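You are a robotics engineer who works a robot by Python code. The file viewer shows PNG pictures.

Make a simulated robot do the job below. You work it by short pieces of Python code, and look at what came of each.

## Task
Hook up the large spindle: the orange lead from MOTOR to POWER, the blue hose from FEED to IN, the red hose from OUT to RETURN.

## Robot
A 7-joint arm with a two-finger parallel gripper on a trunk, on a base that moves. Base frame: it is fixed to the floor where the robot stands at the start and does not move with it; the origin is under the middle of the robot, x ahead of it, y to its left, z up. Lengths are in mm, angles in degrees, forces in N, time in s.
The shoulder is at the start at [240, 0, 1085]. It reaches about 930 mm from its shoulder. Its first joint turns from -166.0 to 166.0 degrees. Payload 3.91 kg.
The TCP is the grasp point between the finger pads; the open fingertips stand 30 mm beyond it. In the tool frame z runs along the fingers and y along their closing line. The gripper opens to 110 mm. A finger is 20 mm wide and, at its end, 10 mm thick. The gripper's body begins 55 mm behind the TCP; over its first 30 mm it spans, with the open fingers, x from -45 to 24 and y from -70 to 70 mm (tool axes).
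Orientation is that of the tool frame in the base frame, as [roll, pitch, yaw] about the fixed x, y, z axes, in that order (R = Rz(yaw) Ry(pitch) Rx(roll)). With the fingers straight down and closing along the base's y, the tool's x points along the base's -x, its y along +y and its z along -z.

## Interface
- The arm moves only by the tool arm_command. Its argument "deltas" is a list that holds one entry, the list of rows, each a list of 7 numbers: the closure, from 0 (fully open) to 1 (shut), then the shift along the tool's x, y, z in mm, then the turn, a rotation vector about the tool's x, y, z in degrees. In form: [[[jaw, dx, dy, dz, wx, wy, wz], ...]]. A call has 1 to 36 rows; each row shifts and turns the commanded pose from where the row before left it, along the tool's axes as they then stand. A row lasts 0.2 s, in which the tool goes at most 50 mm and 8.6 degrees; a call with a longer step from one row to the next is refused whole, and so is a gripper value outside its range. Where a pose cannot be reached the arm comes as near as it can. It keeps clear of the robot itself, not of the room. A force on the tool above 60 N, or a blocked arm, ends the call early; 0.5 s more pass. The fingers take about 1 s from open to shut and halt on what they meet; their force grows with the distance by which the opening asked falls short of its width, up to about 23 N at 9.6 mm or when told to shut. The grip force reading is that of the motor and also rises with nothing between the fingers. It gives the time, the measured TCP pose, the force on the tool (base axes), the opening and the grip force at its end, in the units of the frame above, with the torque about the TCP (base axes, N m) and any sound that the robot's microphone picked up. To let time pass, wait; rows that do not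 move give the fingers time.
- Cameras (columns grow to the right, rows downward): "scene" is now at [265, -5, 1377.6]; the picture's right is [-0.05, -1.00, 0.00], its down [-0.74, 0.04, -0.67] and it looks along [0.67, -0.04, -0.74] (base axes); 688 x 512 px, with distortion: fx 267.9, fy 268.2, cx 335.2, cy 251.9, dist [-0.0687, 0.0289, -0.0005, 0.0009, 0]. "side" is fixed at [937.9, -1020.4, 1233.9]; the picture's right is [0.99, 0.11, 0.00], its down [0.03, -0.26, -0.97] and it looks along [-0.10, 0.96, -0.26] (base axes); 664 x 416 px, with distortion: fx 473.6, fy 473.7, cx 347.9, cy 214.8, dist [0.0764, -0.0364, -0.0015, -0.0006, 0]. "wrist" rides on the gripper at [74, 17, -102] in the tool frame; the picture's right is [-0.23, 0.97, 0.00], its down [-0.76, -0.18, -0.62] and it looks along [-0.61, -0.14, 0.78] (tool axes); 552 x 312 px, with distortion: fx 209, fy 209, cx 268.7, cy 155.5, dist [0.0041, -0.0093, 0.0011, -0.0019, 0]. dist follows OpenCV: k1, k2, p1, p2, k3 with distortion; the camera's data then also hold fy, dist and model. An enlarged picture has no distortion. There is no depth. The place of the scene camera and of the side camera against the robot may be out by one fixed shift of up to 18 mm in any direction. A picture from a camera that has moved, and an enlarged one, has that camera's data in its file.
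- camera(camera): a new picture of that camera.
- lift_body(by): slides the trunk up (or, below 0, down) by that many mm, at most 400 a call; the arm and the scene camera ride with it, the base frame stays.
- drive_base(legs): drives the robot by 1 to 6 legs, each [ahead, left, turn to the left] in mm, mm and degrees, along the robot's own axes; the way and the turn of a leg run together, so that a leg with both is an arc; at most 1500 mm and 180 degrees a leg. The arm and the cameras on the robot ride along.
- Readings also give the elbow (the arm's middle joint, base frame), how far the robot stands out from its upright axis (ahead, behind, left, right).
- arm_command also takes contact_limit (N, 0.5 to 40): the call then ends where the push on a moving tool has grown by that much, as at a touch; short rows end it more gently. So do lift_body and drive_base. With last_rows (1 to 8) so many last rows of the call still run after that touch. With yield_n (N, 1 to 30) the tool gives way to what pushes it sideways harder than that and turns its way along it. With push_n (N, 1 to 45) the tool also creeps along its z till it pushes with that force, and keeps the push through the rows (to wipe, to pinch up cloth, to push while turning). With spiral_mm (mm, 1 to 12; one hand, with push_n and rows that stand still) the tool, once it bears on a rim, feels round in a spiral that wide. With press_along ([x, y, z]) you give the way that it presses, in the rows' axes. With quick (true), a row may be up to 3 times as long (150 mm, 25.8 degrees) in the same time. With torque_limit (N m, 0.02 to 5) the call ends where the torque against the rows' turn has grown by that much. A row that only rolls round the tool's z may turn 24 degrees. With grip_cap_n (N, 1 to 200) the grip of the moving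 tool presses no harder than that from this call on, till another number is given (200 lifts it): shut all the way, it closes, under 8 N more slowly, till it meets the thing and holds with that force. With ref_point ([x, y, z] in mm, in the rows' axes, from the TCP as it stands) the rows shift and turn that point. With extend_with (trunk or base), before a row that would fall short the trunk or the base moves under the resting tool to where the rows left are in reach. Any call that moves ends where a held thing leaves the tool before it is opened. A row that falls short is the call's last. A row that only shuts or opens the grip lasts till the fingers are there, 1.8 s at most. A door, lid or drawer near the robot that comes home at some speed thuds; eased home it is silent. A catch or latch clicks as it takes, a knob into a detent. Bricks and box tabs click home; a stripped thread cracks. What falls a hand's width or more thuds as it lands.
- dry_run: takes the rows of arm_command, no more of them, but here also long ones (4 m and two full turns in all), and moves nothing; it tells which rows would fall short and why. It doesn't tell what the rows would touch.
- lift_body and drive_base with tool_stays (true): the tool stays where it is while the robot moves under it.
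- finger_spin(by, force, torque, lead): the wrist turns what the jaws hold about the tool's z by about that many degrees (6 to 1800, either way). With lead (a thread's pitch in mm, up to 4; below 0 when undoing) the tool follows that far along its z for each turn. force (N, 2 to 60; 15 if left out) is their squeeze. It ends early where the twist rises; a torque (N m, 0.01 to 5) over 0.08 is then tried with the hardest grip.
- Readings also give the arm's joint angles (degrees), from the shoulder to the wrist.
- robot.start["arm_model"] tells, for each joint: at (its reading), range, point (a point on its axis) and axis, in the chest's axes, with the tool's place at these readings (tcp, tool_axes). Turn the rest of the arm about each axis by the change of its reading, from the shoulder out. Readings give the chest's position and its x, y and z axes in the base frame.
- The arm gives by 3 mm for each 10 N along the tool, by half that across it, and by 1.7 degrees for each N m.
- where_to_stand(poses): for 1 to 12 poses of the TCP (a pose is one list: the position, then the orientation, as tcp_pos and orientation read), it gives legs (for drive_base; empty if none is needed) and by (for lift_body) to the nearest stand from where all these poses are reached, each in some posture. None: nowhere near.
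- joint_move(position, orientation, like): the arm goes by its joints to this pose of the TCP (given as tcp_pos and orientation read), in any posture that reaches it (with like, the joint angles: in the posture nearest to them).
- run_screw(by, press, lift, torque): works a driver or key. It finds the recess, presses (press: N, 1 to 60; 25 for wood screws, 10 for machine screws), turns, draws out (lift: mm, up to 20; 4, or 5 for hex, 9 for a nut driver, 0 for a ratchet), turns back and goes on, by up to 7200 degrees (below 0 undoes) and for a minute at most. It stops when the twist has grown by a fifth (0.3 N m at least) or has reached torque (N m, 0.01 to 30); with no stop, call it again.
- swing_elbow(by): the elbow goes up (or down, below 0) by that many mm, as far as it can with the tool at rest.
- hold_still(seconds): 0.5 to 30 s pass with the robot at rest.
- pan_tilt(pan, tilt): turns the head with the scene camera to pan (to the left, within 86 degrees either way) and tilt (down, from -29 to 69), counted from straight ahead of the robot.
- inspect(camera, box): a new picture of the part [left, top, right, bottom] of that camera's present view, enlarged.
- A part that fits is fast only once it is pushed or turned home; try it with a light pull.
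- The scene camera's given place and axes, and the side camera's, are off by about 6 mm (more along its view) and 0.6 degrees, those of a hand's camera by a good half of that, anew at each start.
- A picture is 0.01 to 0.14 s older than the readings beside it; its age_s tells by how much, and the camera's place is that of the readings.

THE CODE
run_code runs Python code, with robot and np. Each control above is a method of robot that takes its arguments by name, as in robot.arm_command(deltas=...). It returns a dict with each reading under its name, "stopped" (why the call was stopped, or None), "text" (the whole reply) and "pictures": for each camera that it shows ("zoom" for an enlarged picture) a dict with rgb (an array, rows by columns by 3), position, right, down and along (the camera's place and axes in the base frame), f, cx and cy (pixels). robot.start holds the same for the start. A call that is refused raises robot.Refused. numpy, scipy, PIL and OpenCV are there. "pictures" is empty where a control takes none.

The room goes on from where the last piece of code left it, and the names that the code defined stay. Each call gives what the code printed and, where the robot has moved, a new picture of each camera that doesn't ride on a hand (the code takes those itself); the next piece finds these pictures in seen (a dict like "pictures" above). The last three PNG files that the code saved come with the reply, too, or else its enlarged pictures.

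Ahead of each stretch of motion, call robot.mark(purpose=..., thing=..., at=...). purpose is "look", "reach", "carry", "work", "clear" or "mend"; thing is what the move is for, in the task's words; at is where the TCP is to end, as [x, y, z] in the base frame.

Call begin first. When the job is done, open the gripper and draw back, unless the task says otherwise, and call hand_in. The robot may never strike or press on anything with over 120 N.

Request:
begin()

```text
The code runs in /workdir/runs/start0.
clock: 0.0
tcp_pos: [462.0, 308.0, 1061.2]
orientation: [-179.9, 0.0, 180.0]
wrist_force: [0.5, -0.4, -0.7]
wrist_torque: [0.01, 0.0, -0.03]
opening: 110.0
finger_force: 0.2
joint angles: [3.1, 91.3, -61.1, 120.1, -73.3, 113.9, -59.1]
elbow: [603.5, 12.3, 1112.8]
trunk travel left (down, up): [-600.0, 82.0]
robot x, y, heading: [2.8, 1.2, 0.2]
stands out: [666.0, 340.0, 377.0, 340.0]
chest position: [141.0, -0.5, 1084.5]
chest axes: [[1.0, 0.0, 0.0], [0.0, 1.0, 0.0], [0.0, 0.0, 1.0]]
head pan, tilt: [-3.0, 47.7]
at 0 s; pictures: scene, side
```

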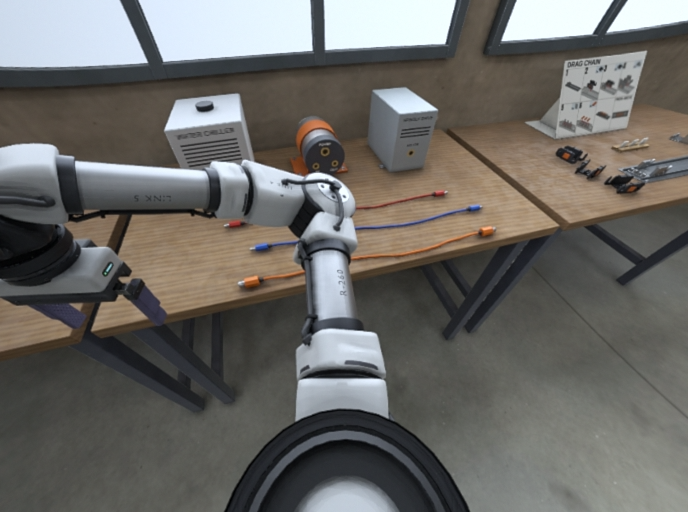

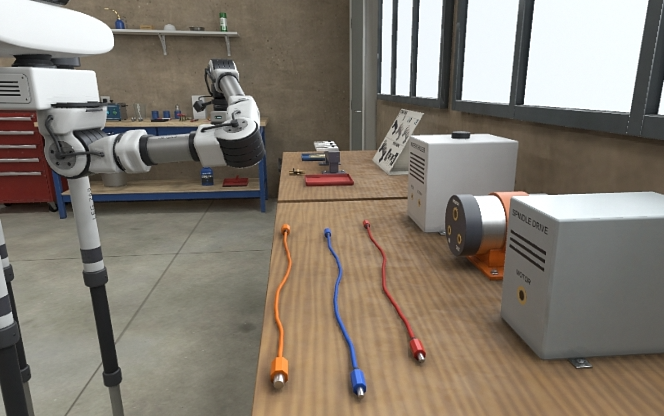

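```python
import json
from PIL import Image
print({k:v for k,v in robot.start.items() if k not in('pictures','text')})
print({k:{a:b for a,b in v.items() if a!='rgb'} for k,v in robot.start['pictures'].items()})
a=robot.inspect(camera='scene',box=[270,90,450,224])
b=robot.inspect(camera='side',box=[400,120,600,340])
c=robot.inspect(camera='side',box=[250,210,450,416])
print(a['text']); print({k:v for k,v in a['pictures']['zoom'].items() if k!='rgb'}, a['pictures']['zoom']['rgb'].shape)
```

```text
{'stopped': None, 'clock': 0.0, 'tcp_pos': [462.0, 308.0, 1061.2], 'orientation': [-179.9, 0.0, 180.0], 'wrist_force': [0.5, -0.4, -0.7], 'wrist_torque': [0.01, 0.0, -0.03], 'opening': 110.0, 'finger_force': 0.2, 'joint angles': [3.1, 91.3, -61.1, 120.1, -73.3, 113.9, -59.1], 'elbow': [603.5, 12.3, 1112.8], 'trunk travel left (down, up)': [-600.0, 82.0], 'robot x, y, heading': [2.8, 1.2, 0.2], 'stands out': [666.0, 340.0, 377.0, 340.0], 'chest position': [141.0, -0.5, 1084.5], 'chest axes': [[1.0, 0.0, 0.0], [0.0, 1.0, 0.0], [0.0, 0.0, 1.0]], 'head pan, tilt': [-3.0, 47.7], 'arm_model': {'at': [3.14, 91.31, -61.15, 120.14, -73.34, 113.94, -59.1], 'range': [[-164.0, 164.0], [-66.0, 124.0], [-147.0, 147.0], [2.0, 147.0], [-164.0, 164.0], [-115.0, 115.0], [-172.0, 172.0]], 'point': [[100.0, 0.0, 100.0], [100.0, 0.0, 0.0], [207.8, -5.9, 2.5], [460.7, 11.2, 25.3], [437.7, 115.3, 81.3], [322.9, 307.4, 180.6], [322.9, 307.4, 110.6]], 'axis': [[0.0, 0.0, -1.0], [-0.0548, -0.9985, 0.0], [0.9982, -0.0548, 0.0229], [-0.0465, -0.4808, 0.8756], [-0.4692, 0.7843, 0.4057], [-0.8582, -0.5134, 0.0], [0.0, 0.0, -1.0]], 'slides': [False, False, False, False, False, False, False], 'tcp': [322.9, 307.4, -24.4], 'tool_axes': [[-1.0, 0.0002, 0.0], [0.0002, 1.0, 0.0], [0.0, 0.0, -1.0]]}}
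{'scene': {'position': array([ 265. ,   -5. , 1377.6]), 'right': array([-0.0525, -0.9986,  0.    ]), 'down': array([-0.7384,  0.0388, -0.6732]), 'along': array([ 0.6723, -0.0353, -0.7394]), 'f': 267.9, 'cx': 335.2, 'cy': 251.9, 'fy': 268.2, 'dist': array([-0.0687,  0.0289, -0.0005,  0.0009,  0.    ]), 'model': 'radial', 'age_s': 0.034}, 'wrist': {'position': array([ 389.5,  324.6, 1165.1]), 'right': array([ 0.2273,  0.9738, -0.0015]), 'down': array([ 0.7611, -0.1767,  0.6242]), 'along': array([ 0.6075, -0.143 , -0.7813]), 'f': 209.0, 'cx': 268.7, 'cy': 155.5, 'fy': 209.0, 'dist': array([ 0.0041, -0.0093,  0.0011, -0.0019,  0.    ]), 'model': 'radial', 'age_s': 0.042}, 'side': {'position': array([  937.9, -1020.4,  1233.9]), 'right': array([0.9942, 0.1075, 0.    ]), 'down': array([ 0.0282, -0.2604, -0.9651]), 'along': array([-0.1037,  0.9595, -0.2619]), 'f': 473.6, 'cx': 347.9, 'cy': 214.8, 'fy': 473.7, 'dist': array([ 0.0764, -0.0364, -0.0015, -0.0006,  0.    ]), 'model': 'radial', 'age_s': 0.038}}
3.68 times; it has an f, cx and cy of its own
{'position': array([ 265. ,   -5. , 1377.6]), 'right': array([-0.0525, -0.9986,  0.    ]), 'down': array([-0.7384,  0.0388, -0.6732]), 'along': array([ 0.6723, -0.0353, -0.7394]), 'f': 985.7, 'cx': 249.9, 'cy': 612.1, 'age_s': 0.034} (510, 688, 3)
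at 0 s; pictures: 002_zoom.png, 003_zoom.png, 004_zoom.png
```

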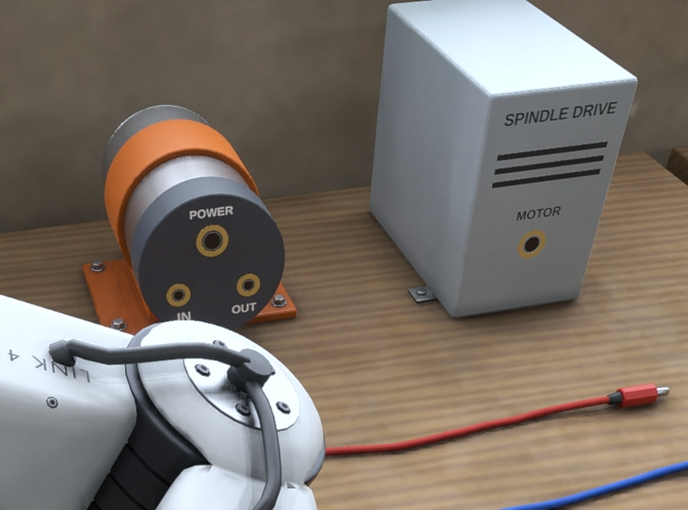

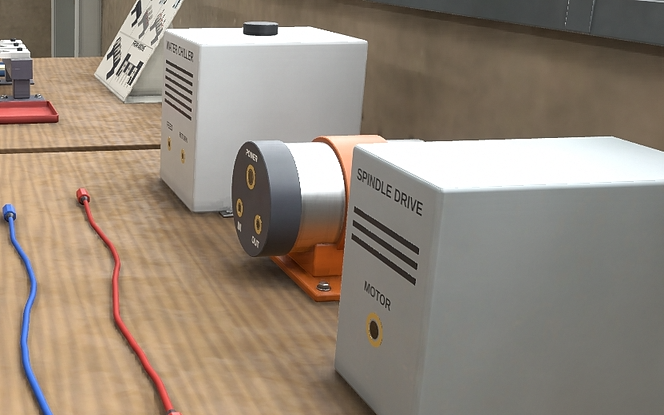

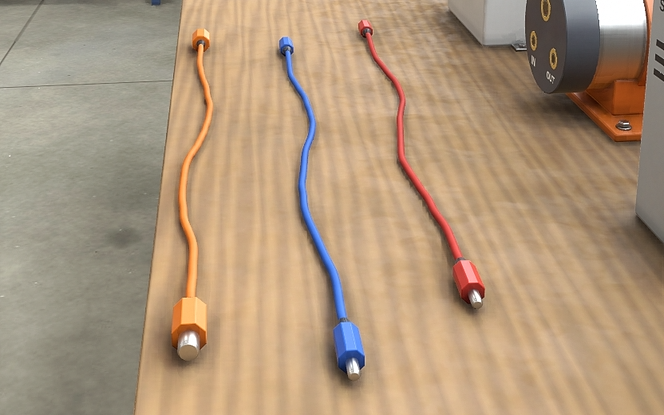

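```python
import cv2
from scipy.spatial.transform import Rotation as Rot
np.set_printoptions(precision=1,suppress=True,linewidth=160)
def ray(p,u,v):
    if 'dist' in p and p.get('dist') is not None:
        K=np.array([[p['f'],0,p['cx']],[0,p.get('fy',p['f']),p['cy']],[0,0,1.]])
        x,y=cv2.undistortPointsIter(np.array([[[u,v]]],float),K,np.array(p['dist'],float),None,None,(3,50,1e-9))[0,0]
    else:
        x,y=(u-p['cx'])/p['f'],(v-p['cy'])/p['f']
    d=np.array(p['right'])*x+np.array(p['down'])*y+np.array(p['along'])
    return np.array(p['position'],float),d/np.linalg.norm(d)
def proj(p,X):
    d=np.array(X,float)-np.array(p['position'])
    c=np.array([d@p['right'],d@p['down'],d@p['along']])
    if 'dist' in p and p.get('dist') is not None:
        K=np.array([[p['f'],0,p['cx']],[0,p.get('fy',p['f']),p['cy']],[0,0,1.]])
        return cv2.projectPoints(c[None],np.zeros(3),np.zeros(3),K,np.array(p['dist'],float))[0][0,0]
    return np.array([p['cx']+p['f']*c[0]/c[2],p['cy']+p['f']*c[1]/c[2]])
def tri(*rs):
    A=np.zeros((3,3));b=np.zeros(3)
    for o,d in rs:
        M=np.eye(3)-np.outer(d,d);A+=M;b+=M@o
    X=np.linalg.solve(A,b)
    return X,[round(float(np.linalg.norm(np.cross(X-o,d))),1) for o,d in rs]
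def onz(r,z):
    o,d=r;return o+d*(z-o[2])/d[2]
def onpl(r,P,n):
    o,d=r;return o+d*((np.array(P)-o)@n)/(d@n)
def zoom(cam,box):
    return robot.inspect(camera=cam,box=box)['pictures']['zoom']
def save(name,ims):
    if not isinstance(ims,list): ims=[ims]
    ims=[i['rgb'] if isinstance(i,dict) else i for i in ims]
    H=max(i.shape[0] for i in ims)
    Image.fromarray(np.hstack([np.pad(i,((0,H-i.shape[0]),(0,0),(0,0))) for i in ims]).astype(np.uint8)).save(name)
Z1=a['pictures']['zoom'];Z2=b['pictures']['zoom'];Z3=c['pictures']['zoom']
s1=zoom('side',[400,170,500,240])
s2=zoom('scene',[160,110,270,192])
s3=zoom('scene',[210,205,320,300])
save('a.png',s1);save('b.png',s2);save('c.png',s3)
for n,p,q in [('POWER',(211,241),(251,177)),('IN',(178,294),(240,207)),('OUT',(248,285),(258,224)),('MOTOR',(532,244),(375,329))]:
    print(n,tri(ray(Z1,*p),ray(Z2,*q)))
```

```text
POWER (array([1062.4,  -14. ,  969.2]), [1.3, 1.3])
IN (array([1055.7,   16.3,  924.3]), [1.6, 1.6])
OUT (array([1069.4,  -45.9,  923.6]), [1.4, 1.4])
MOTOR (array([1132.2, -317.3,  923. ]), [0.9, 0.9])
at 0 s; pictures: a.png, b.png, c.png
```

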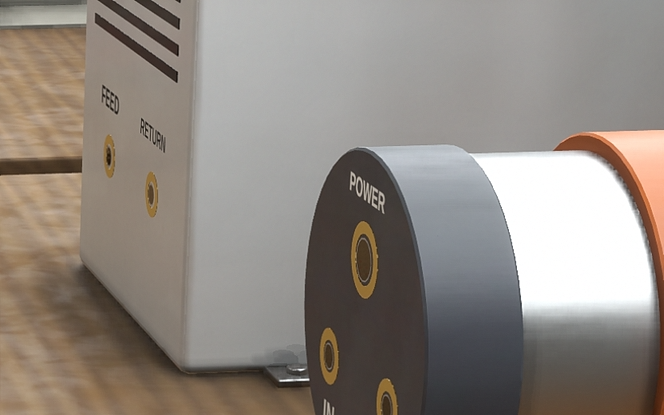

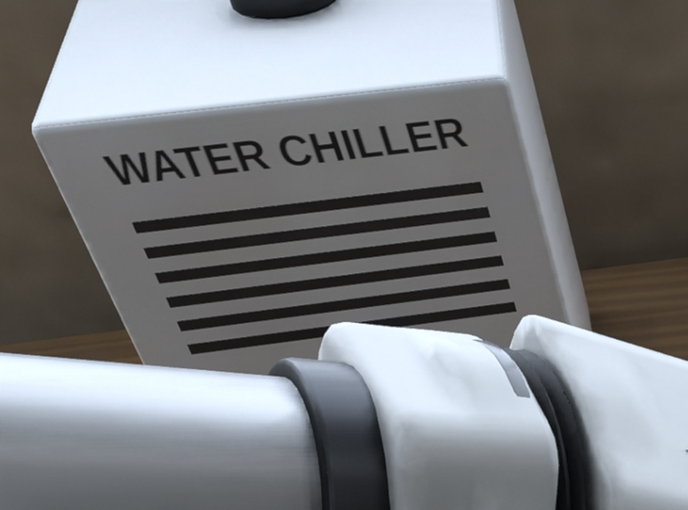

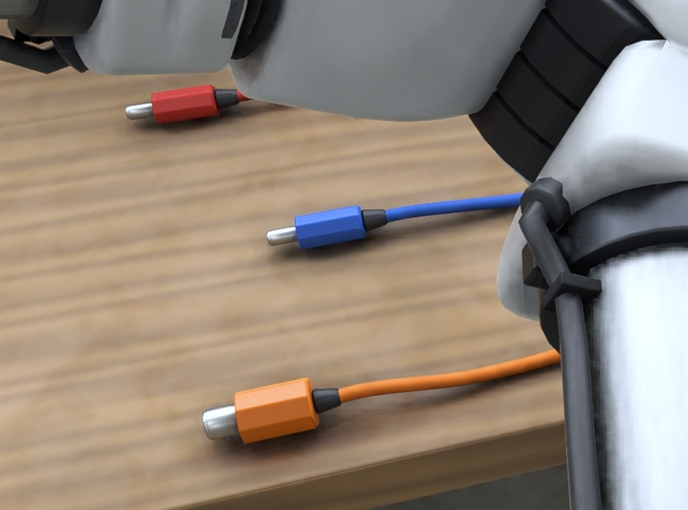

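```python
s4=zoom('scene',[410,175,510,250])
s5=zoom('side',[255,320,440,416])
s6=zoom('side',[270,205,390,250])
w0=robot.camera(camera='wrist')['pictures']['wrist']
save('a.png',[s4,s5]);save('b.png',s6);save('c.png',cv2.resize(w0['rgb'],None,fx=2,fy=2,interpolation=cv2.INTER_CUBIC))
print(s4['rgb'].shape,s5['rgb'].shape,s6['rgb'].shape)
```

```text
(510, 688, 3) (415, 664, 3) (415, 664, 3)
at 0 s; pictures: a.png, b.png, c.png
```

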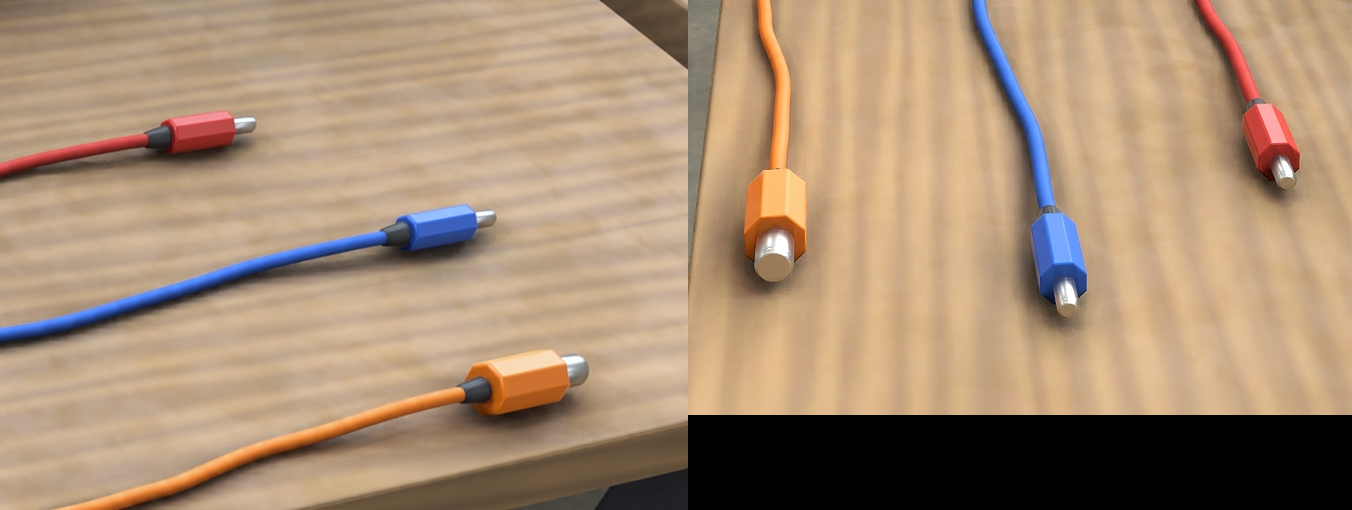

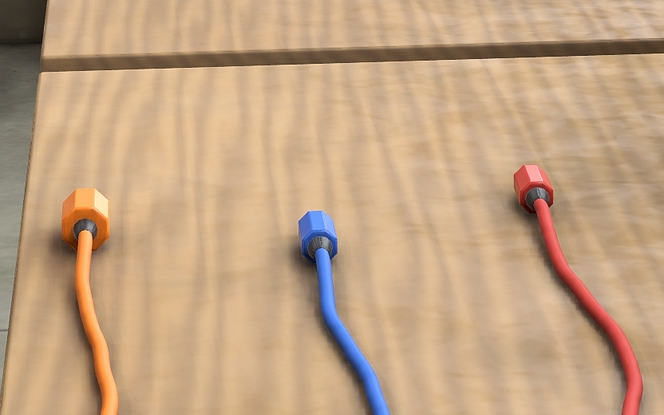

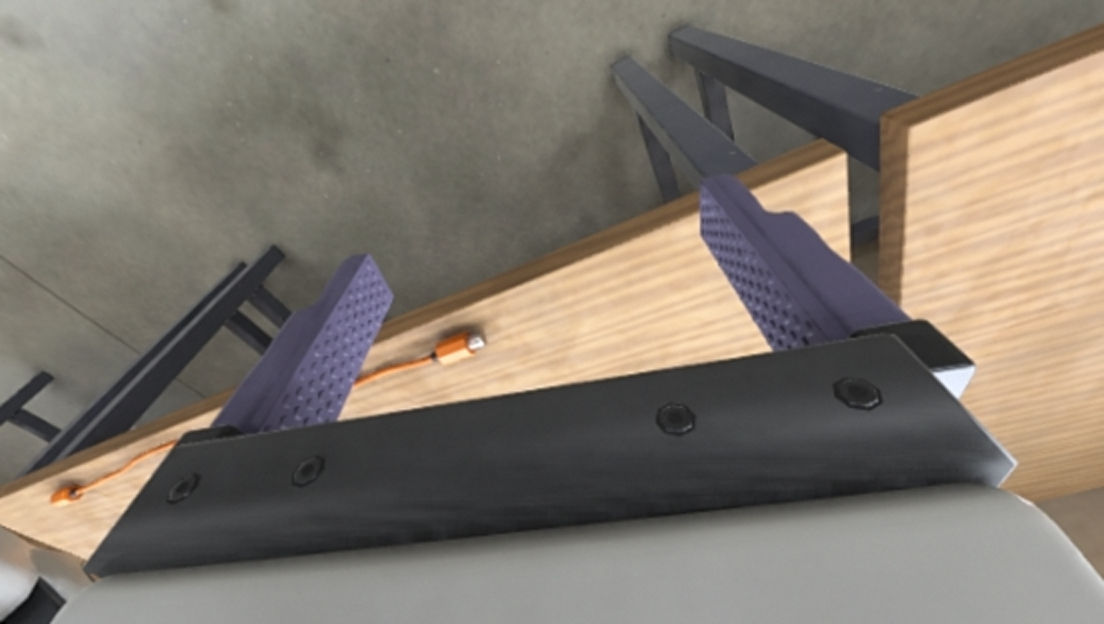

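```python
print('right end pin tips')
for n,p,q in [('red',(254,124),(1286-688,183)),('blue',(494,217),(1069-688,311)),('orange',(584,369),(774-688,264))]:
    print(n,tri(ray(s4,*p),ray(s5,*q)))
print('right end boot/cable joint')
for n,p,q in [('red',(147,140),(1253-688,98)),('blue',(384,238),(1048-688,207)),('orange',(463,394),(779-688,170))]:
    print(n,tri(ray(s4,*p),ray(s5,*q)))
print('left end boot/cable joint')
for n,p,q in [('red',(238,96),(541,204)),('blue',(386,216),(322,254)),('orange',(339,396),(85,237))]:
    print(n,tri(ray(s3,*p),ray(s6,*q)))
print('chiller corners')
print(tri(ray(s2,33,127),ray(Z2,165,30)), tri(ray(s2,505,80),ray(Z2,196,44)))
print('drive corners')
print(tri(ray(Z1,491,98),ray(Z2,354,146)), tri(ray(Z1,637,80),ray(Z2,443,190)), tri(ray(Z1,453,317),ray(Z2,336,370)))
```

```text
right end pin tips
red (array([ 979.2, -416.2,  860.1]), [2.3, 2.3])
blue (array([ 901. , -504.4,  859.5]), [2.6, 2.6])
orange (array([ 793.5, -494.9,  863.3]), [2.2, 2.2])
right end boot/cable joint
red (array([ 966.8, -357.4,  862.7]), [1.3, 1.3])
blue (array([ 887.5, -445.4,  861.2]), [1.8, 1.8])
orange (array([ 780.5, -436.1,  864.2]), [1.9, 1.9])
left end boot/cable joint
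red (array([859.3, 226.9, 862.2]), [2.0, 2.0])
blue (array([763.5, 136.3, 862. ]), [2.5, 2.5])
orange (array([649.5, 144.4, 864.2]), [3.1, 3.1])
chiller corners
(array([ 968.2,  399.6, 1092.6]), [1.3, 1.3]) (array([1006.2,  208.4, 1093.4]), [1.1, 1.1])
drive corners
(array([1117.6, -249.7, 1060.4]), [0.3, 0.3]) (array([1150.3, -383.1, 1060.2]), [0.4, 0.4]) (array([1120.7, -251.1,  853.1]), [2.6, 2.6])
at 0 s; pictures: none, as the robot has not moved
```

```python
def rings(p,minarea=40,show=None):
    im=p['rgb']; hsv=cv2.cvtColor(im,cv2.COLOR_RGB2HSV)
    m=((hsv[...,0]>=16)&(hsv[...,0]<=30)&(hsv[...,1]>125)&(hsv[...,2]>70)).astype(np.uint8)
    m=cv2.morphologyEx(m,cv2.MORPH_CLOSE,np.ones((3,3),np.uint8))
    cs,h=cv2.findContours(m,cv2.RETR_CCOMP,cv2.CHAIN_APPROX_NONE)
    out=[]
    for i,c_ in enumerate(cs):
        if h[0][i][3]==-1 and h[0][i][2]!=-1 and cv2.contourArea(c_)>minarea and len(c_)>=8:
            e=cv2.fitEllipse(c_); out.append(e)
    return out
A1=zoom('scene',[285,125,380,195]);A2=zoom('scene',[365,110,460,180]);A3=zoom('side',[405,175,505,250]);A4=zoom('side',[475,250,575,320])
for p in (A1,A2,A3,A4): print([(np.round(e[0],1),np.round(e[1],1)) for e in rings(p)])
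save('a.png',[A1,A2]);save('b.png',[A3,A4])
def Rtool(yaw,th=30,roll=0):
    # plug axis horizontal at yaw; tool leans th from vertical toward plug tip; roll about plug axis
    R0=np.array([[-1,0,0],[0,1,0],[0,0,-1.]])
    return Rot.from_euler('z',yaw,degrees=True).as_matrix()@Rot.from_euler('x',roll,degrees=True).as_matrix()@Rot.from_euler('y',-th,degrees=True).as_matrix()@R0
def eul(R): return Rot.from_matrix(R).as_euler('xyz',degrees=True)
def Rof(o): return Rot.from_euler('xyz',o,degrees=True).as_matrix()
print(Rtool(0))
poses=[]
for P,y in [((786,-465,863),-77.6),((1114,-321,923),12.4),((680,120,863),102),((1044,-18,969),12.4),((757,165,860),102),((962,336,924),12.4),((850,-280,860),-77),((1038,12,924),12.4),((853,256,860),102)]:
    R=Rtool(y);T=np.array(P)-27*R[:,2];poses.append(list(T)+list(eul(R)))
print(robot.where_to_stand(poses=poses)['text'])
```

```text
[(array([225.6, 302.2]), array([39.4, 44.4])), (array([360.4, 282.7]), array([37.8, 44.6])), (array([290.8, 197.2]), array([55.2, 61.8]))]
[(array([326.7, 315.3]), array([39.6, 58.7]))]
[(array([355.7, 353.3]), array([19. , 55.8])), (array([301.6, 304.4]), array([17.2, 52.8])), (array([334.3, 214.5]), array([23.9, 72. ])), (array([135.9, 153.7]), array([10. , 40.2])), (array([ 96.5, 117.9]), array([ 9. , 37.4]))]
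[(array([314.6, 267.5]), array([ 48.5, 108.6]))]
[[-0.9  0.   0.5]
 [ 0.   1.   0. ]
 [-0.5  0.  -0.9]]
legs: [[225.0, -150.0, 0.0]]
by: 0.0
at 0 s; pictures: scene, side, a.png, b.png
```

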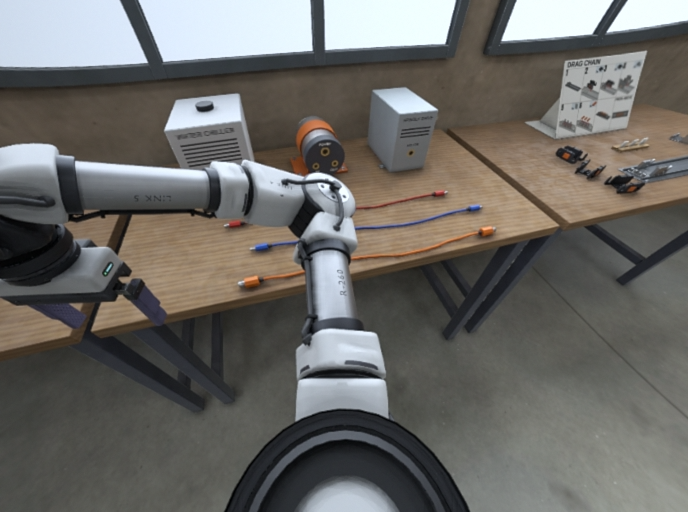

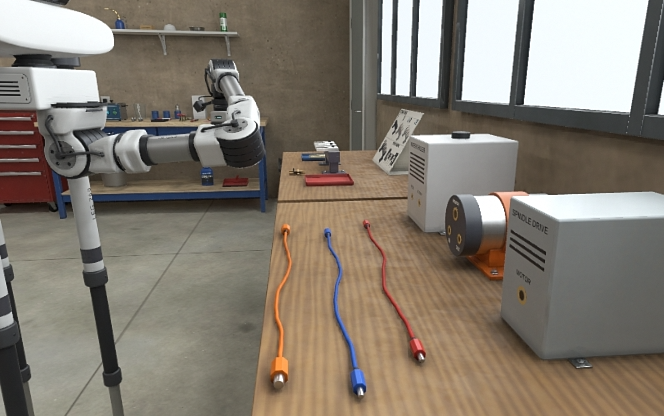

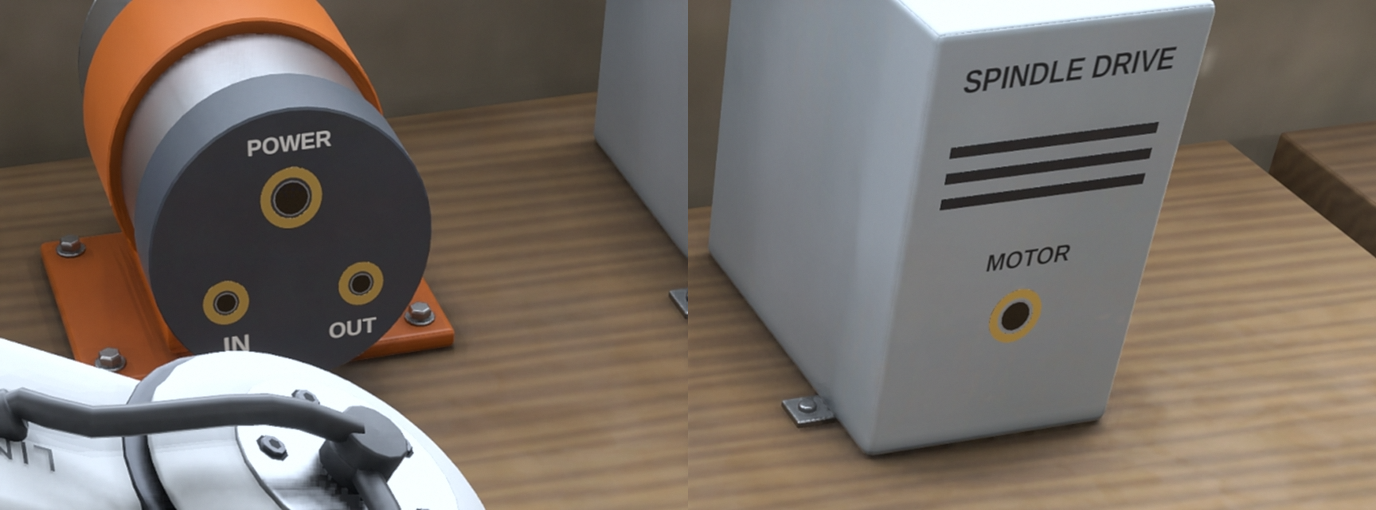

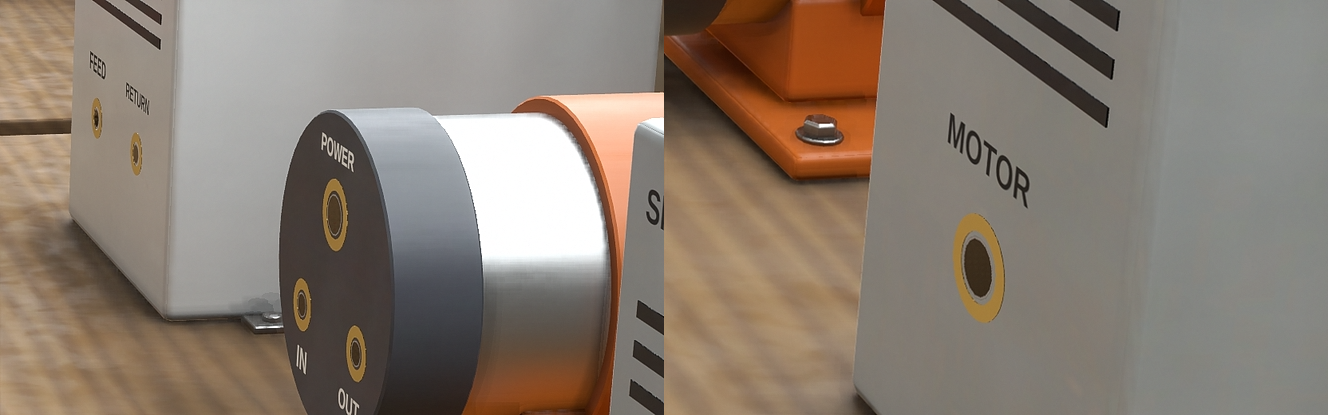

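```python
np.set_printoptions(precision=2,suppress=True,linewidth=160)
S={}
for n,p,q in [('IN',(A1,225.6,302.2),(A3,301.6,304.4)),('OUT',(A1,360.4,282.7),(A3,355.7,353.3)),('POWER',(A1,290.8,197.2),(A3,334.3,214.5)),('MOTOR',(A2,326.7,315.3),(A4,314.6,267.5))]:
    S[n],e=tri(ray(*p),ray(*q));print(n,S[n],e)
for n,q in [('FEED',(96.5,117.9)),('RETURN',(135.9,153.7))]:
    S[n]=onz(ray(A3,*q),923.5);print(n,S[n])
AM=robot.start['arm_model']
q0=np.array(AM['at']);PT=np.array(AM['point']);AX=np.array(AM['axis']);RG=np.array(AM['range'])
AX=AX/np.linalg.norm(AX,axis=1)[:,None]
T0=np.array(AM['tcp']);RT0=np.array(AM['tool_axes']).T
def fk(q,chest=(np.zeros(3),np.eye(3))):
    R=chest[1].copy();t=np.array(chest[0],float);pts=[]
    for i in range(7):
        pts.append(R@PT[i]+t)
        Ri=Rot.from_rotvec(AX[i]*np.radians(q[i]-q0[i])).as_matrix()
        t=t+R@(PT[i]-Ri@PT[i]);R=R@Ri
    return R@T0+t,R@RT0,pts
from scipy.optimize import least_squares
def ik(T,R,qi,chest,w=0.02,qn=None):
    qn=qi if qn is None else qn
    def f(q):
        p,r,_=fk(q,chest)
        return np.r_[p-T,np.degrees(Rot.from_matrix(r@R.T).as_rotvec())*3,w*(q-qn)]
    s=least_squares(f,np.clip(qi,RG[:,0]+.1,RG[:,1]-.1),bounds=(RG[:,0],RG[:,1]))
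    return s.x,np.linalg.norm(s.fun[:6])
def chest_at(x,y,h,z=1084.5):
    Rz=Rot.from_euler('z',h,degrees=True).as_matrix()
    return (np.array([x,y,0])+Rz@np.array([138,-2,0])+[0,0,z],Rz)
print(fk(np.zeros(7)))
ch=chest_at(200,-190,12.4)
for qi in ([0,40,0,90,0,50,0],[10,70,-50,100,-50,80,-50],[-10,70,50,100,50,80,50]):
  print('from',qi)
  for p in poses:
    q,e=ik(np.array(p[:3]),Rof(p[3:]),np.array(qi,float),ch)
    print(np.round(p[:3]),np.round(q),round(e,1),np.round(fk(q,ch)[2][3]))
```

```text
IN [1054.92   16.14  923.78] [1.7, 1.7]
OUT [1069.3   -45.96  923.59] [1.6, 1.6]
POWER [1061.78  -14.9   969.82] [1.5, 1.5]
MOTOR [1131.96 -316.88  922.71] [1.6, 1.6]
FEED [978.85 341.29 923.5 ]
RETURN [996.58 263.33 923.5 ]
(array([ 100.19,    0.08, -925.02]), array([[-1.,  0., -0.],
       [ 0.,  1.,  0.],
       [ 0.,  0., -1.]]), [array([100.,   0., 100.]), array([100.,   0.,   0.]), array([ 100.03,    0.02, -107.99]), array([ 135.36,    0.02, -360.03]), array([ 100.16,   -0.03, -475.19]), array([ 100.2 ,    0.08, -720.02]), array([ 100.2 ,    0.08, -790.02])])
from [0, 40, 0, 90, 0, 50, 0]
[ 783. -452.  886.] [   9.   30.   41.  126.  137.  115. -171.] 0.0 [ 639. -152.  788.]
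[1101. -324.  946.] [  33.   55.   -1.   78.   17. -106.  -23.] 0.0 [ 728. -251.  906.]
[683. 107. 886.] [-127.  -56.   99.  141. -103.   92.  172.] 0.1 [ 685. -308.  886.]
[1031.  -21.  992.] [  25.   55.  -31.  101.   27. -115.   21.] 0.0 [ 740. -192.  901.]
[760. 152. 883.] [  25.   34.  -48.  124. -119.  115.  155.] 0.0 [ 653. -162.  798.]
[949. 333. 947.] [ -36.   56.    1.   75.  -18. -105.   26.] 0.0 [647.  96. 915.]
[ 847. -267.  883.] [ -26.   34.   49.  125.  119.  115. -155.] 0.0 [620. -26. 797.]
[1025.    9.  947.] [  -9.   44.    8.  102.   -7. -115.   -4.] 0.0 [692. -46. 850.]
[856. 243. 883.] [  14.   49.  -48.   98. -118.  101.  150.] 0.0 [ 722. -121.  868.]
from [10, 70, -50, 100, -50, 80, -50]
[ 783. -452.  886.] [ 107.  103. -100.  126. -114.   85.  -67.] 0.0 [ 442. -495. 1157.]
[1101. -324.  946.] [  71.   94.  -89.   78.  -91.   62. -172.] 0.9 [ 649. -430. 1110.]
[683. 107. 886.] [  46.  124. -109.  143.  -90.   23. -172.] 13.8 [ 704. -284. 1276.]
[1031.  -21.  992.] [  52.   97.  -83.  101. -105.   76. -129.] 0.0 [ 730. -342. 1132.]
[760. 152. 883.] [  38.  123. -114.  131.  -90.   22. -172.] 29.6 [ 728. -244. 1266.]
[949. 333. 947.] [   2.   99.  -96.   75. -109.   78. -105.] 0.0 [ 777.  -43. 1137.]
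[ 847. -267.  883.] [  78.  101. -100.  125. -107.   98.  -43.] 0.0 [ 613. -448. 1148.]
[1025.    9.  947.] [  49.   96.  -89.  102. -109.   72. -123.] 0.0 [ 742. -325. 1124.]
[856. 243. 883.] [  25.  114. -115.  110.  -90.   28. -172.] 50.4 [ 766. -181. 1220.]
from [-10, 70, 50, 100, 50, 80, 50]
[ 783. -452.  886.] [-18.  85.  91. 126. 104.  64. 160.] 0.0 [ 760.   10. 1053.]
[1101. -324.  946.] [ -7.  99.  95.  78. 109.  78. 106.] 0.0 [ 781.  -59. 1137.]
[683. 107. 886.] [-85. 101.  98. 141. 106. 101.  35.] 0.0 [ 421.  215. 1151.]
[1031.  -21.  992.] [-50.  98.  84. 101. 105.  76. 126.] 0.0 [ 631.  157. 1136.]
[760. 152. 883.] [-77. 101. 100. 124. 107.  97.  44.] 0.0 [ 470.  213. 1148.]
[949. 333. 947.] [-73.  95.  90.  77.  90.  60. 172.] 9.5 [ 497.  214. 1116.]
[ 847. -267.  883.] [-38. 123. 114. 132.  90.  22. 172.] 28.6 [ 654.   78. 1268.]
[1025.    9.  947.] [-53.  95.  88. 102. 108.  71. 128.] 0.0 [ 613.  171. 1119.]
[856. 243. 883.] [-67. 100. 102.  98. 108.  91.  60.] 0.0 [ 529.  203. 1140.]
at 0 s; pictures: none, as the robot has not moved
```

```python
def Rtool(yaw,th=40,roll=0):
    R0=np.array([[1,0,0],[0,-1,0],[0,0,-1.]])
    return Rot.from_euler('z',yaw,degrees=True).as_matrix()@Rot.from_euler('x',roll,degrees=True).as_matrix()@Rot.from_euler('y',-th,degrees=True).as_matrix()@R0
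print(Rtool(0))
PL=[((786,-465,863),-77.6,0),((1114,-321,923),12.4,0),((690,110,863),110,0),((1044,-18,969),12.4,0),((757,165,860),102,0),((962,336,924),12.4,0),((850,-280,860),-85,0),((1038,12,924),12.4,-35),((853,256,860),102,0),((980,260,924),12.4,0),((940,-240,860),-80,0),((1051,-50,924),12.4,35)]
poses=[]
for P,y,r in PL:
    R=Rtool(y,40,r);T=np.array(P)-27*R[:,2];poses.append(list(T)+list(eul(R)))
for st in [(180,-190,12.4),(160,-150,0)]:
  ch=chest_at(*st);print(st)
  for p in poses:
    q,e=ik(np.array(p[:3]),Rof(p[3:]),np.array([40,100,-90,100,-90,70,30.]),ch)
    print(np.round(p[:3]),np.round(q),round(e,1),np.round(fk(q,ch)[2][3]))
h1=zoom('side',[170,50,280,170]);h2=zoom('scene',[0,180,200,340])
save('a.png',[h1,h2])
```

```text
[[ 0.77  0.    0.64]
 [ 0.   -1.    0.  ]
 [ 0.64  0.   -0.77]]
(180, -190, 12.4)
[ 782. -448.  884.] [ 102.   95. -100.  126. -128.   96.  115.] 0.0 [ 448. -500. 1110.]
[1097. -325.  944.] [ 74.  91. -89.  81. -95.  52.   9.] 0.0 [ 617. -439. 1091.]
[696.  94. 884.] [ 61.  78. -93. 134. -82.  61. -30.] 0.0 [ 670. -383. 1005.]
[1027.  -22.  990.] [  54.   99.  -88.  104. -114.   65.   57.] 0.0 [ 700. -353. 1142.]
[761. 148. 881.] [ 51.  79. -92. 122. -86.  57. -23.] 0.0 [ 711. -334. 1016.]
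[945. 332. 945.] [   4.   98.  -97.   79. -120.   76.   81.] 0.0 [ 761.  -52. 1130.]
[ 848. -263.  881.] [  67.  105. -107.  119. -106.  102.  148.] 0.0 [ 643. -407. 1169.]
[1019.   20.  941.] [  35.  106. -105.  102. -128.   84.   61.] 0.0 [ 748. -245. 1173.]
[857. 239. 881.] [ 32.  78. -86.  96. -82.  60. -32.] 0.0 [ 756. -227. 1010.]
[963. 256. 945.] [  16.   98.  -95.   90. -122.   75.   80.] 0.0 [ 772. -127. 1128.]
[ 937. -223.  881.] [  56.  101. -106.  103. -109.  102.  138.] 0.0 [ 694. -360. 1145.]
[1037.  -65.  941.] [ 67.  81. -84. 100. -96.  46.  45.] 0.0 [ 649. -409. 1029.]
(160, -150, 0)
[ 782. -448.  884.] [  87.   94.  -99.  125. -128.   98.  116.] 0.0 [ 453. -509. 1105.]
[1097. -325.  944.] [ 58.  91. -89.  78. -95.  52.   9.] 0.0 [ 617. -440. 1092.]
[696.  94. 884.] [ 46.  77. -92. 130. -82.  62. -30.] 0.0 [ 665. -382. 1003.]
[1027.  -22.  990.] [  39.   99.  -89.  101. -113.   65.   57.] 0.0 [ 695. -349. 1144.]
[761. 148. 881.] [ 36.  79. -91. 119. -85.  58. -24.] 0.0 [ 704. -332. 1013.]
[945. 332. 945.] [ -11.   98.  -97.   74. -120.   74.   79.] 0.0 [ 742.  -49. 1127.]
[ 848. -263.  881.] [  53.  103. -106.  116. -107.  104.  147.] 0.0 [ 640. -412. 1154.]
[1019.   20.  941.] [  21.  104. -105.   98. -129.   84.   59.] 0.0 [ 739. -244. 1165.]
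[857. 239. 881.] [ 17.  78. -85.  91. -81.  61. -34.] 0.0 [ 745. -223. 1011.]
[963. 256. 945.] [   1.   97.  -95.   85. -121.   74.   78.] 0.0 [ 756. -124. 1127.]
[ 937. -223.  881.] [  41.   99. -105.   99. -110.  103.  136.] 0.0 [ 690. -360. 1133.]
[1037.  -65.  941.] [ 51.  81. -85.  97. -96.  45.  45.] 0.0 [ 648. -409. 1035.]
at 0 s; pictures: a.png
```

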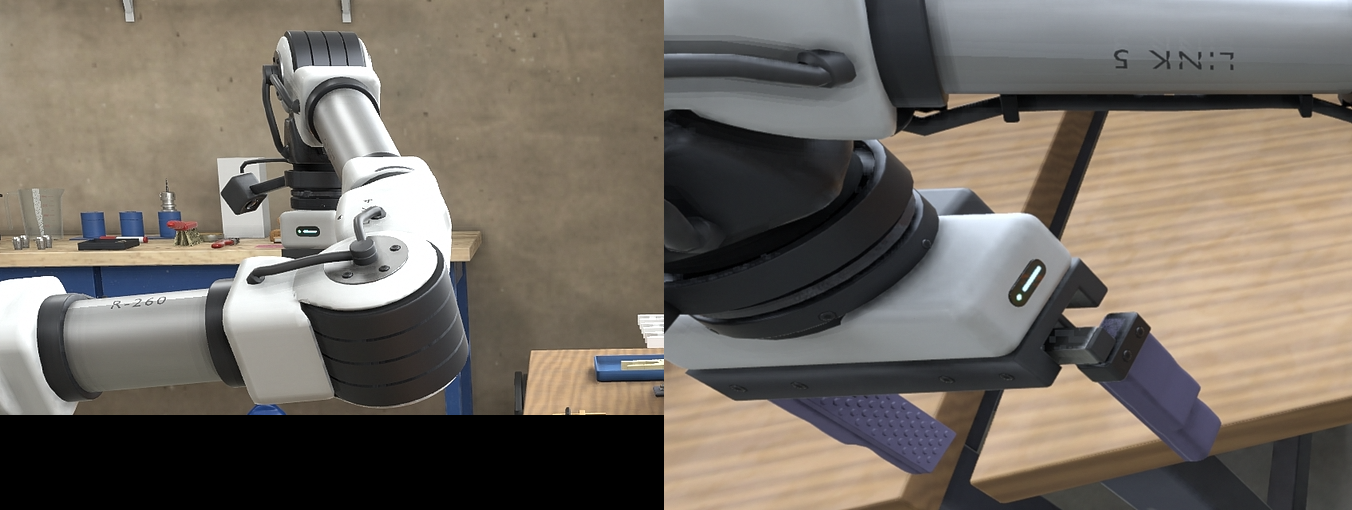

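```python
robot.mark(purpose='reach',thing='orange lead',at=[632,148,1061])
r=robot.drive_base(legs=[[170,-160,0]])
print(r['text'])
```

```text
clock: 2.2
tcp_pos: [634.5, 139.5, 1060.1]
orientation: [179.9, 0.0, 179.6]
wrist_force: [0.9, -0.3, -0.7]
wrist_torque: [-0.01, 0.01, -0.02]
opening: 110.0
finger_force: 0.1
joint angles: [3.1, 91.3, -61.1, 120.1, -73.3, 113.9, -59.1]
elbow: [771.8, -157.8, 1111.1]
trunk travel left (down, up): [-600.0, 82.0]
robot x, y, heading: [171.8, -166.3, -0.2]
stands out: [666.0, 340.0, 377.0, 340.0]
chest position: [310.6, -165.9, 1086.5]
chest axes: [[1.0, -0.0068, -0.0001], [0.0068, 1.0, 0.0002], [0.0001, -0.0002, 1.0]]
head pan, tilt: [-3.0, 47.7]
at 2 s; pictures: scene, side
```

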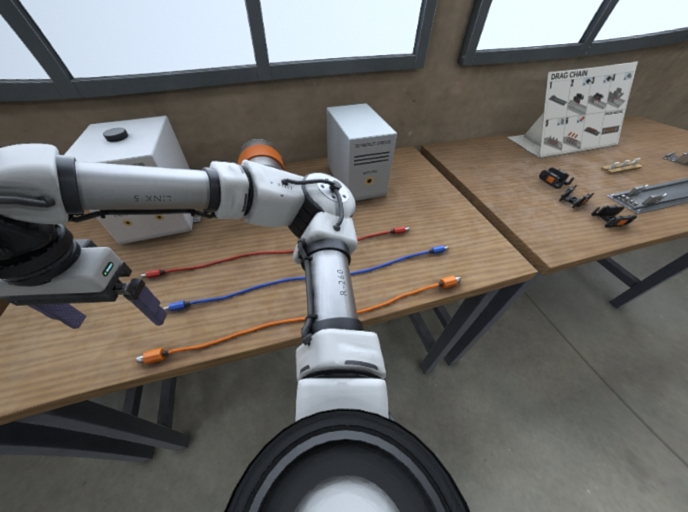

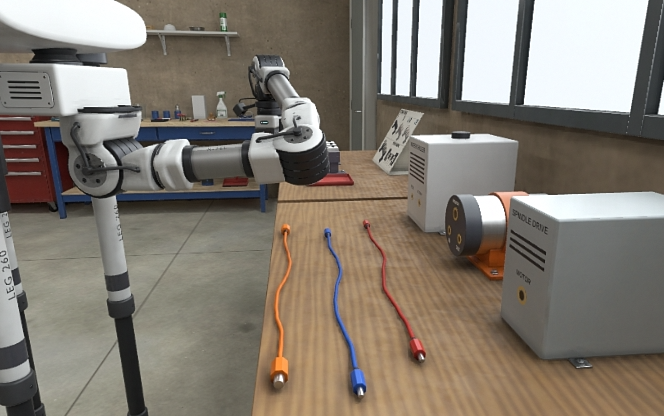

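```python
B1=zoom('scene',[400,245,500,320]);B2=zoom('scene',[320,130,420,205]);B3=zoom('scene',[95,185,205,265]);
w1=robot.camera(camera='wrist')['pictures']['wrist']
print(B1['position'])
for p in (B2,B3): print([(np.round(e[0],1),np.round(e[1],1)) for e in rings(p)])
save('a.png',[B1,B2]);save('b.png',B3);save('c.png',cv2.resize(w1['rgb'],None,fx=2,fy=2,interpolation=cv2.INTER_CUBIC))
```

```text
[ 435.2 -172.1 1377.6]
[(array([335.8, 347.6]), array([44.6, 60.3]))]
[(array([206.5, 241.6]), array([33.3, 59.3])), (array([404.9, 209.3]), array([32.7, 55.1]))]
at 2 s; pictures: a.png, b.png, c.png
```

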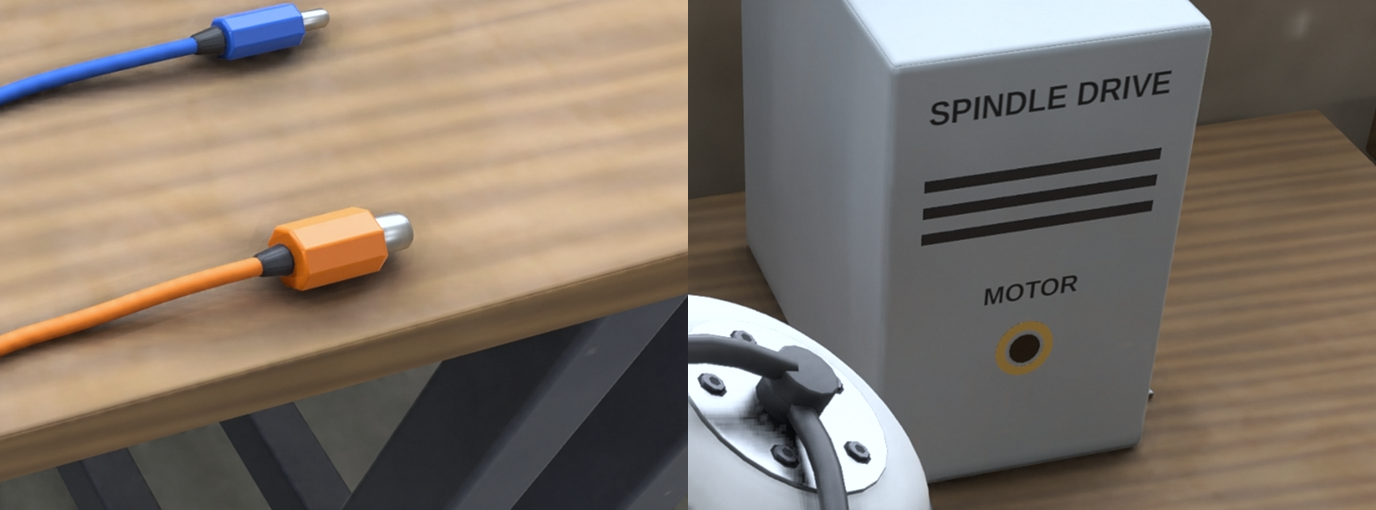

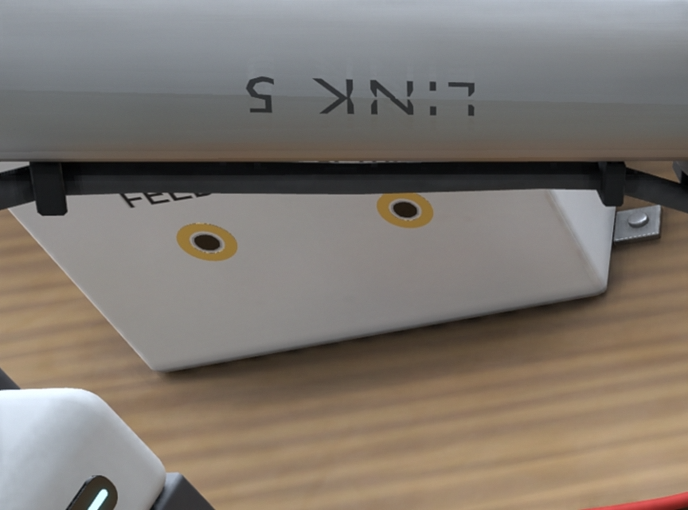

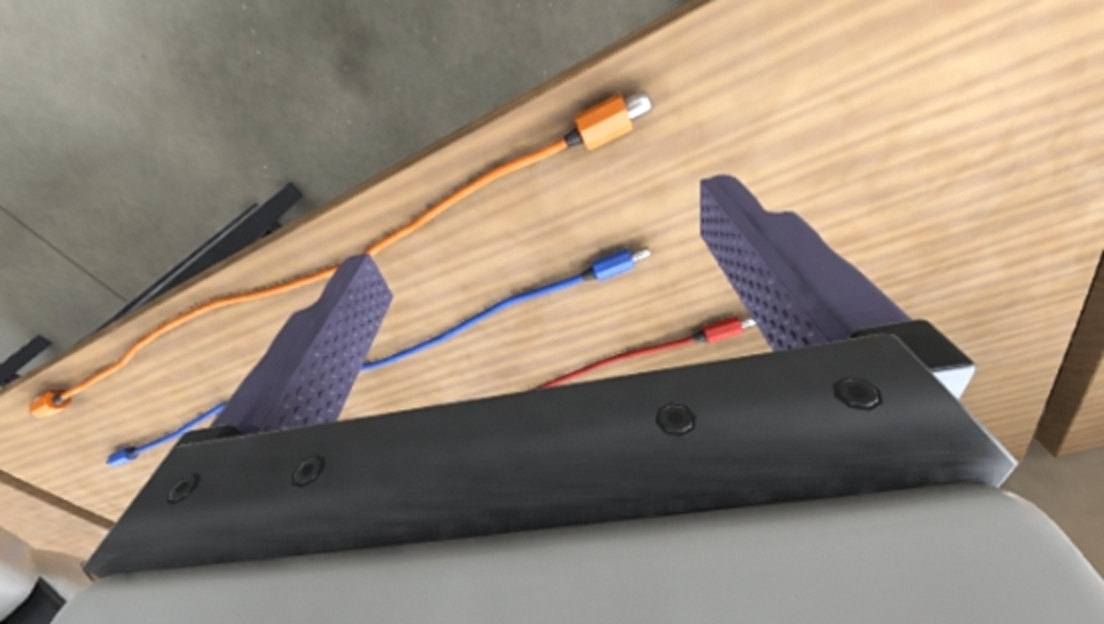

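```python
W1=zoom('wrist',[260,30,400,110]);W2=zoom('wrist',[270,105,400,180]);W3=zoom('wrist',[130,115,240,177])
B4=zoom('scene',[125,330,215,385]);B5=zoom('scene',[130,255,220,320])
save('a.png',[W1,W2]);save('b.png',[B4,B5]);save('c.png',W3)
print(W1['rgb'].shape,W2['rgb'].shape)
for n,rs in [('MOTOR',[(A2,326.7,315.3),(A4,314.6,267.5),(B2,335.8,347.6)]),('FEED',[(A3,96.5,117.9),(B3,206.5,241.6)]),('RETURN',[(A3,135.9,153.7),(B3,404.9,209.3)])]:
    print(n,tri(*[ray(*x) for x in rs]))
print('orange R boot',tri(ray(s4,463,394),ray(s5,779-688,170),ray(B1,259,265)))
print('orange R tip',tri(ray(s4,584,369),ray(s5,774-688,264),ray(B1,406,230)))
```

```text
(315, 552, 3) (315, 552, 3)
MOTOR (array([1132.2 , -316.96,  923.08]), [1.2, 2.0, 0.8])
FEED (array([979.78, 341.83, 924.93]), [1.8, 1.8])
RETURN (array([997.47, 264.5 , 924.62]), [1.6, 1.6])
orange R boot (array([ 781.3 , -435.85,  864.5 ]), [1.0, 2.8, 1.8])
orange R tip (array([ 794.17, -494.29,  863.39]), [1.3, 3.1, 1.8])
at 2 s; pictures: a.png, b.png, c.png
```

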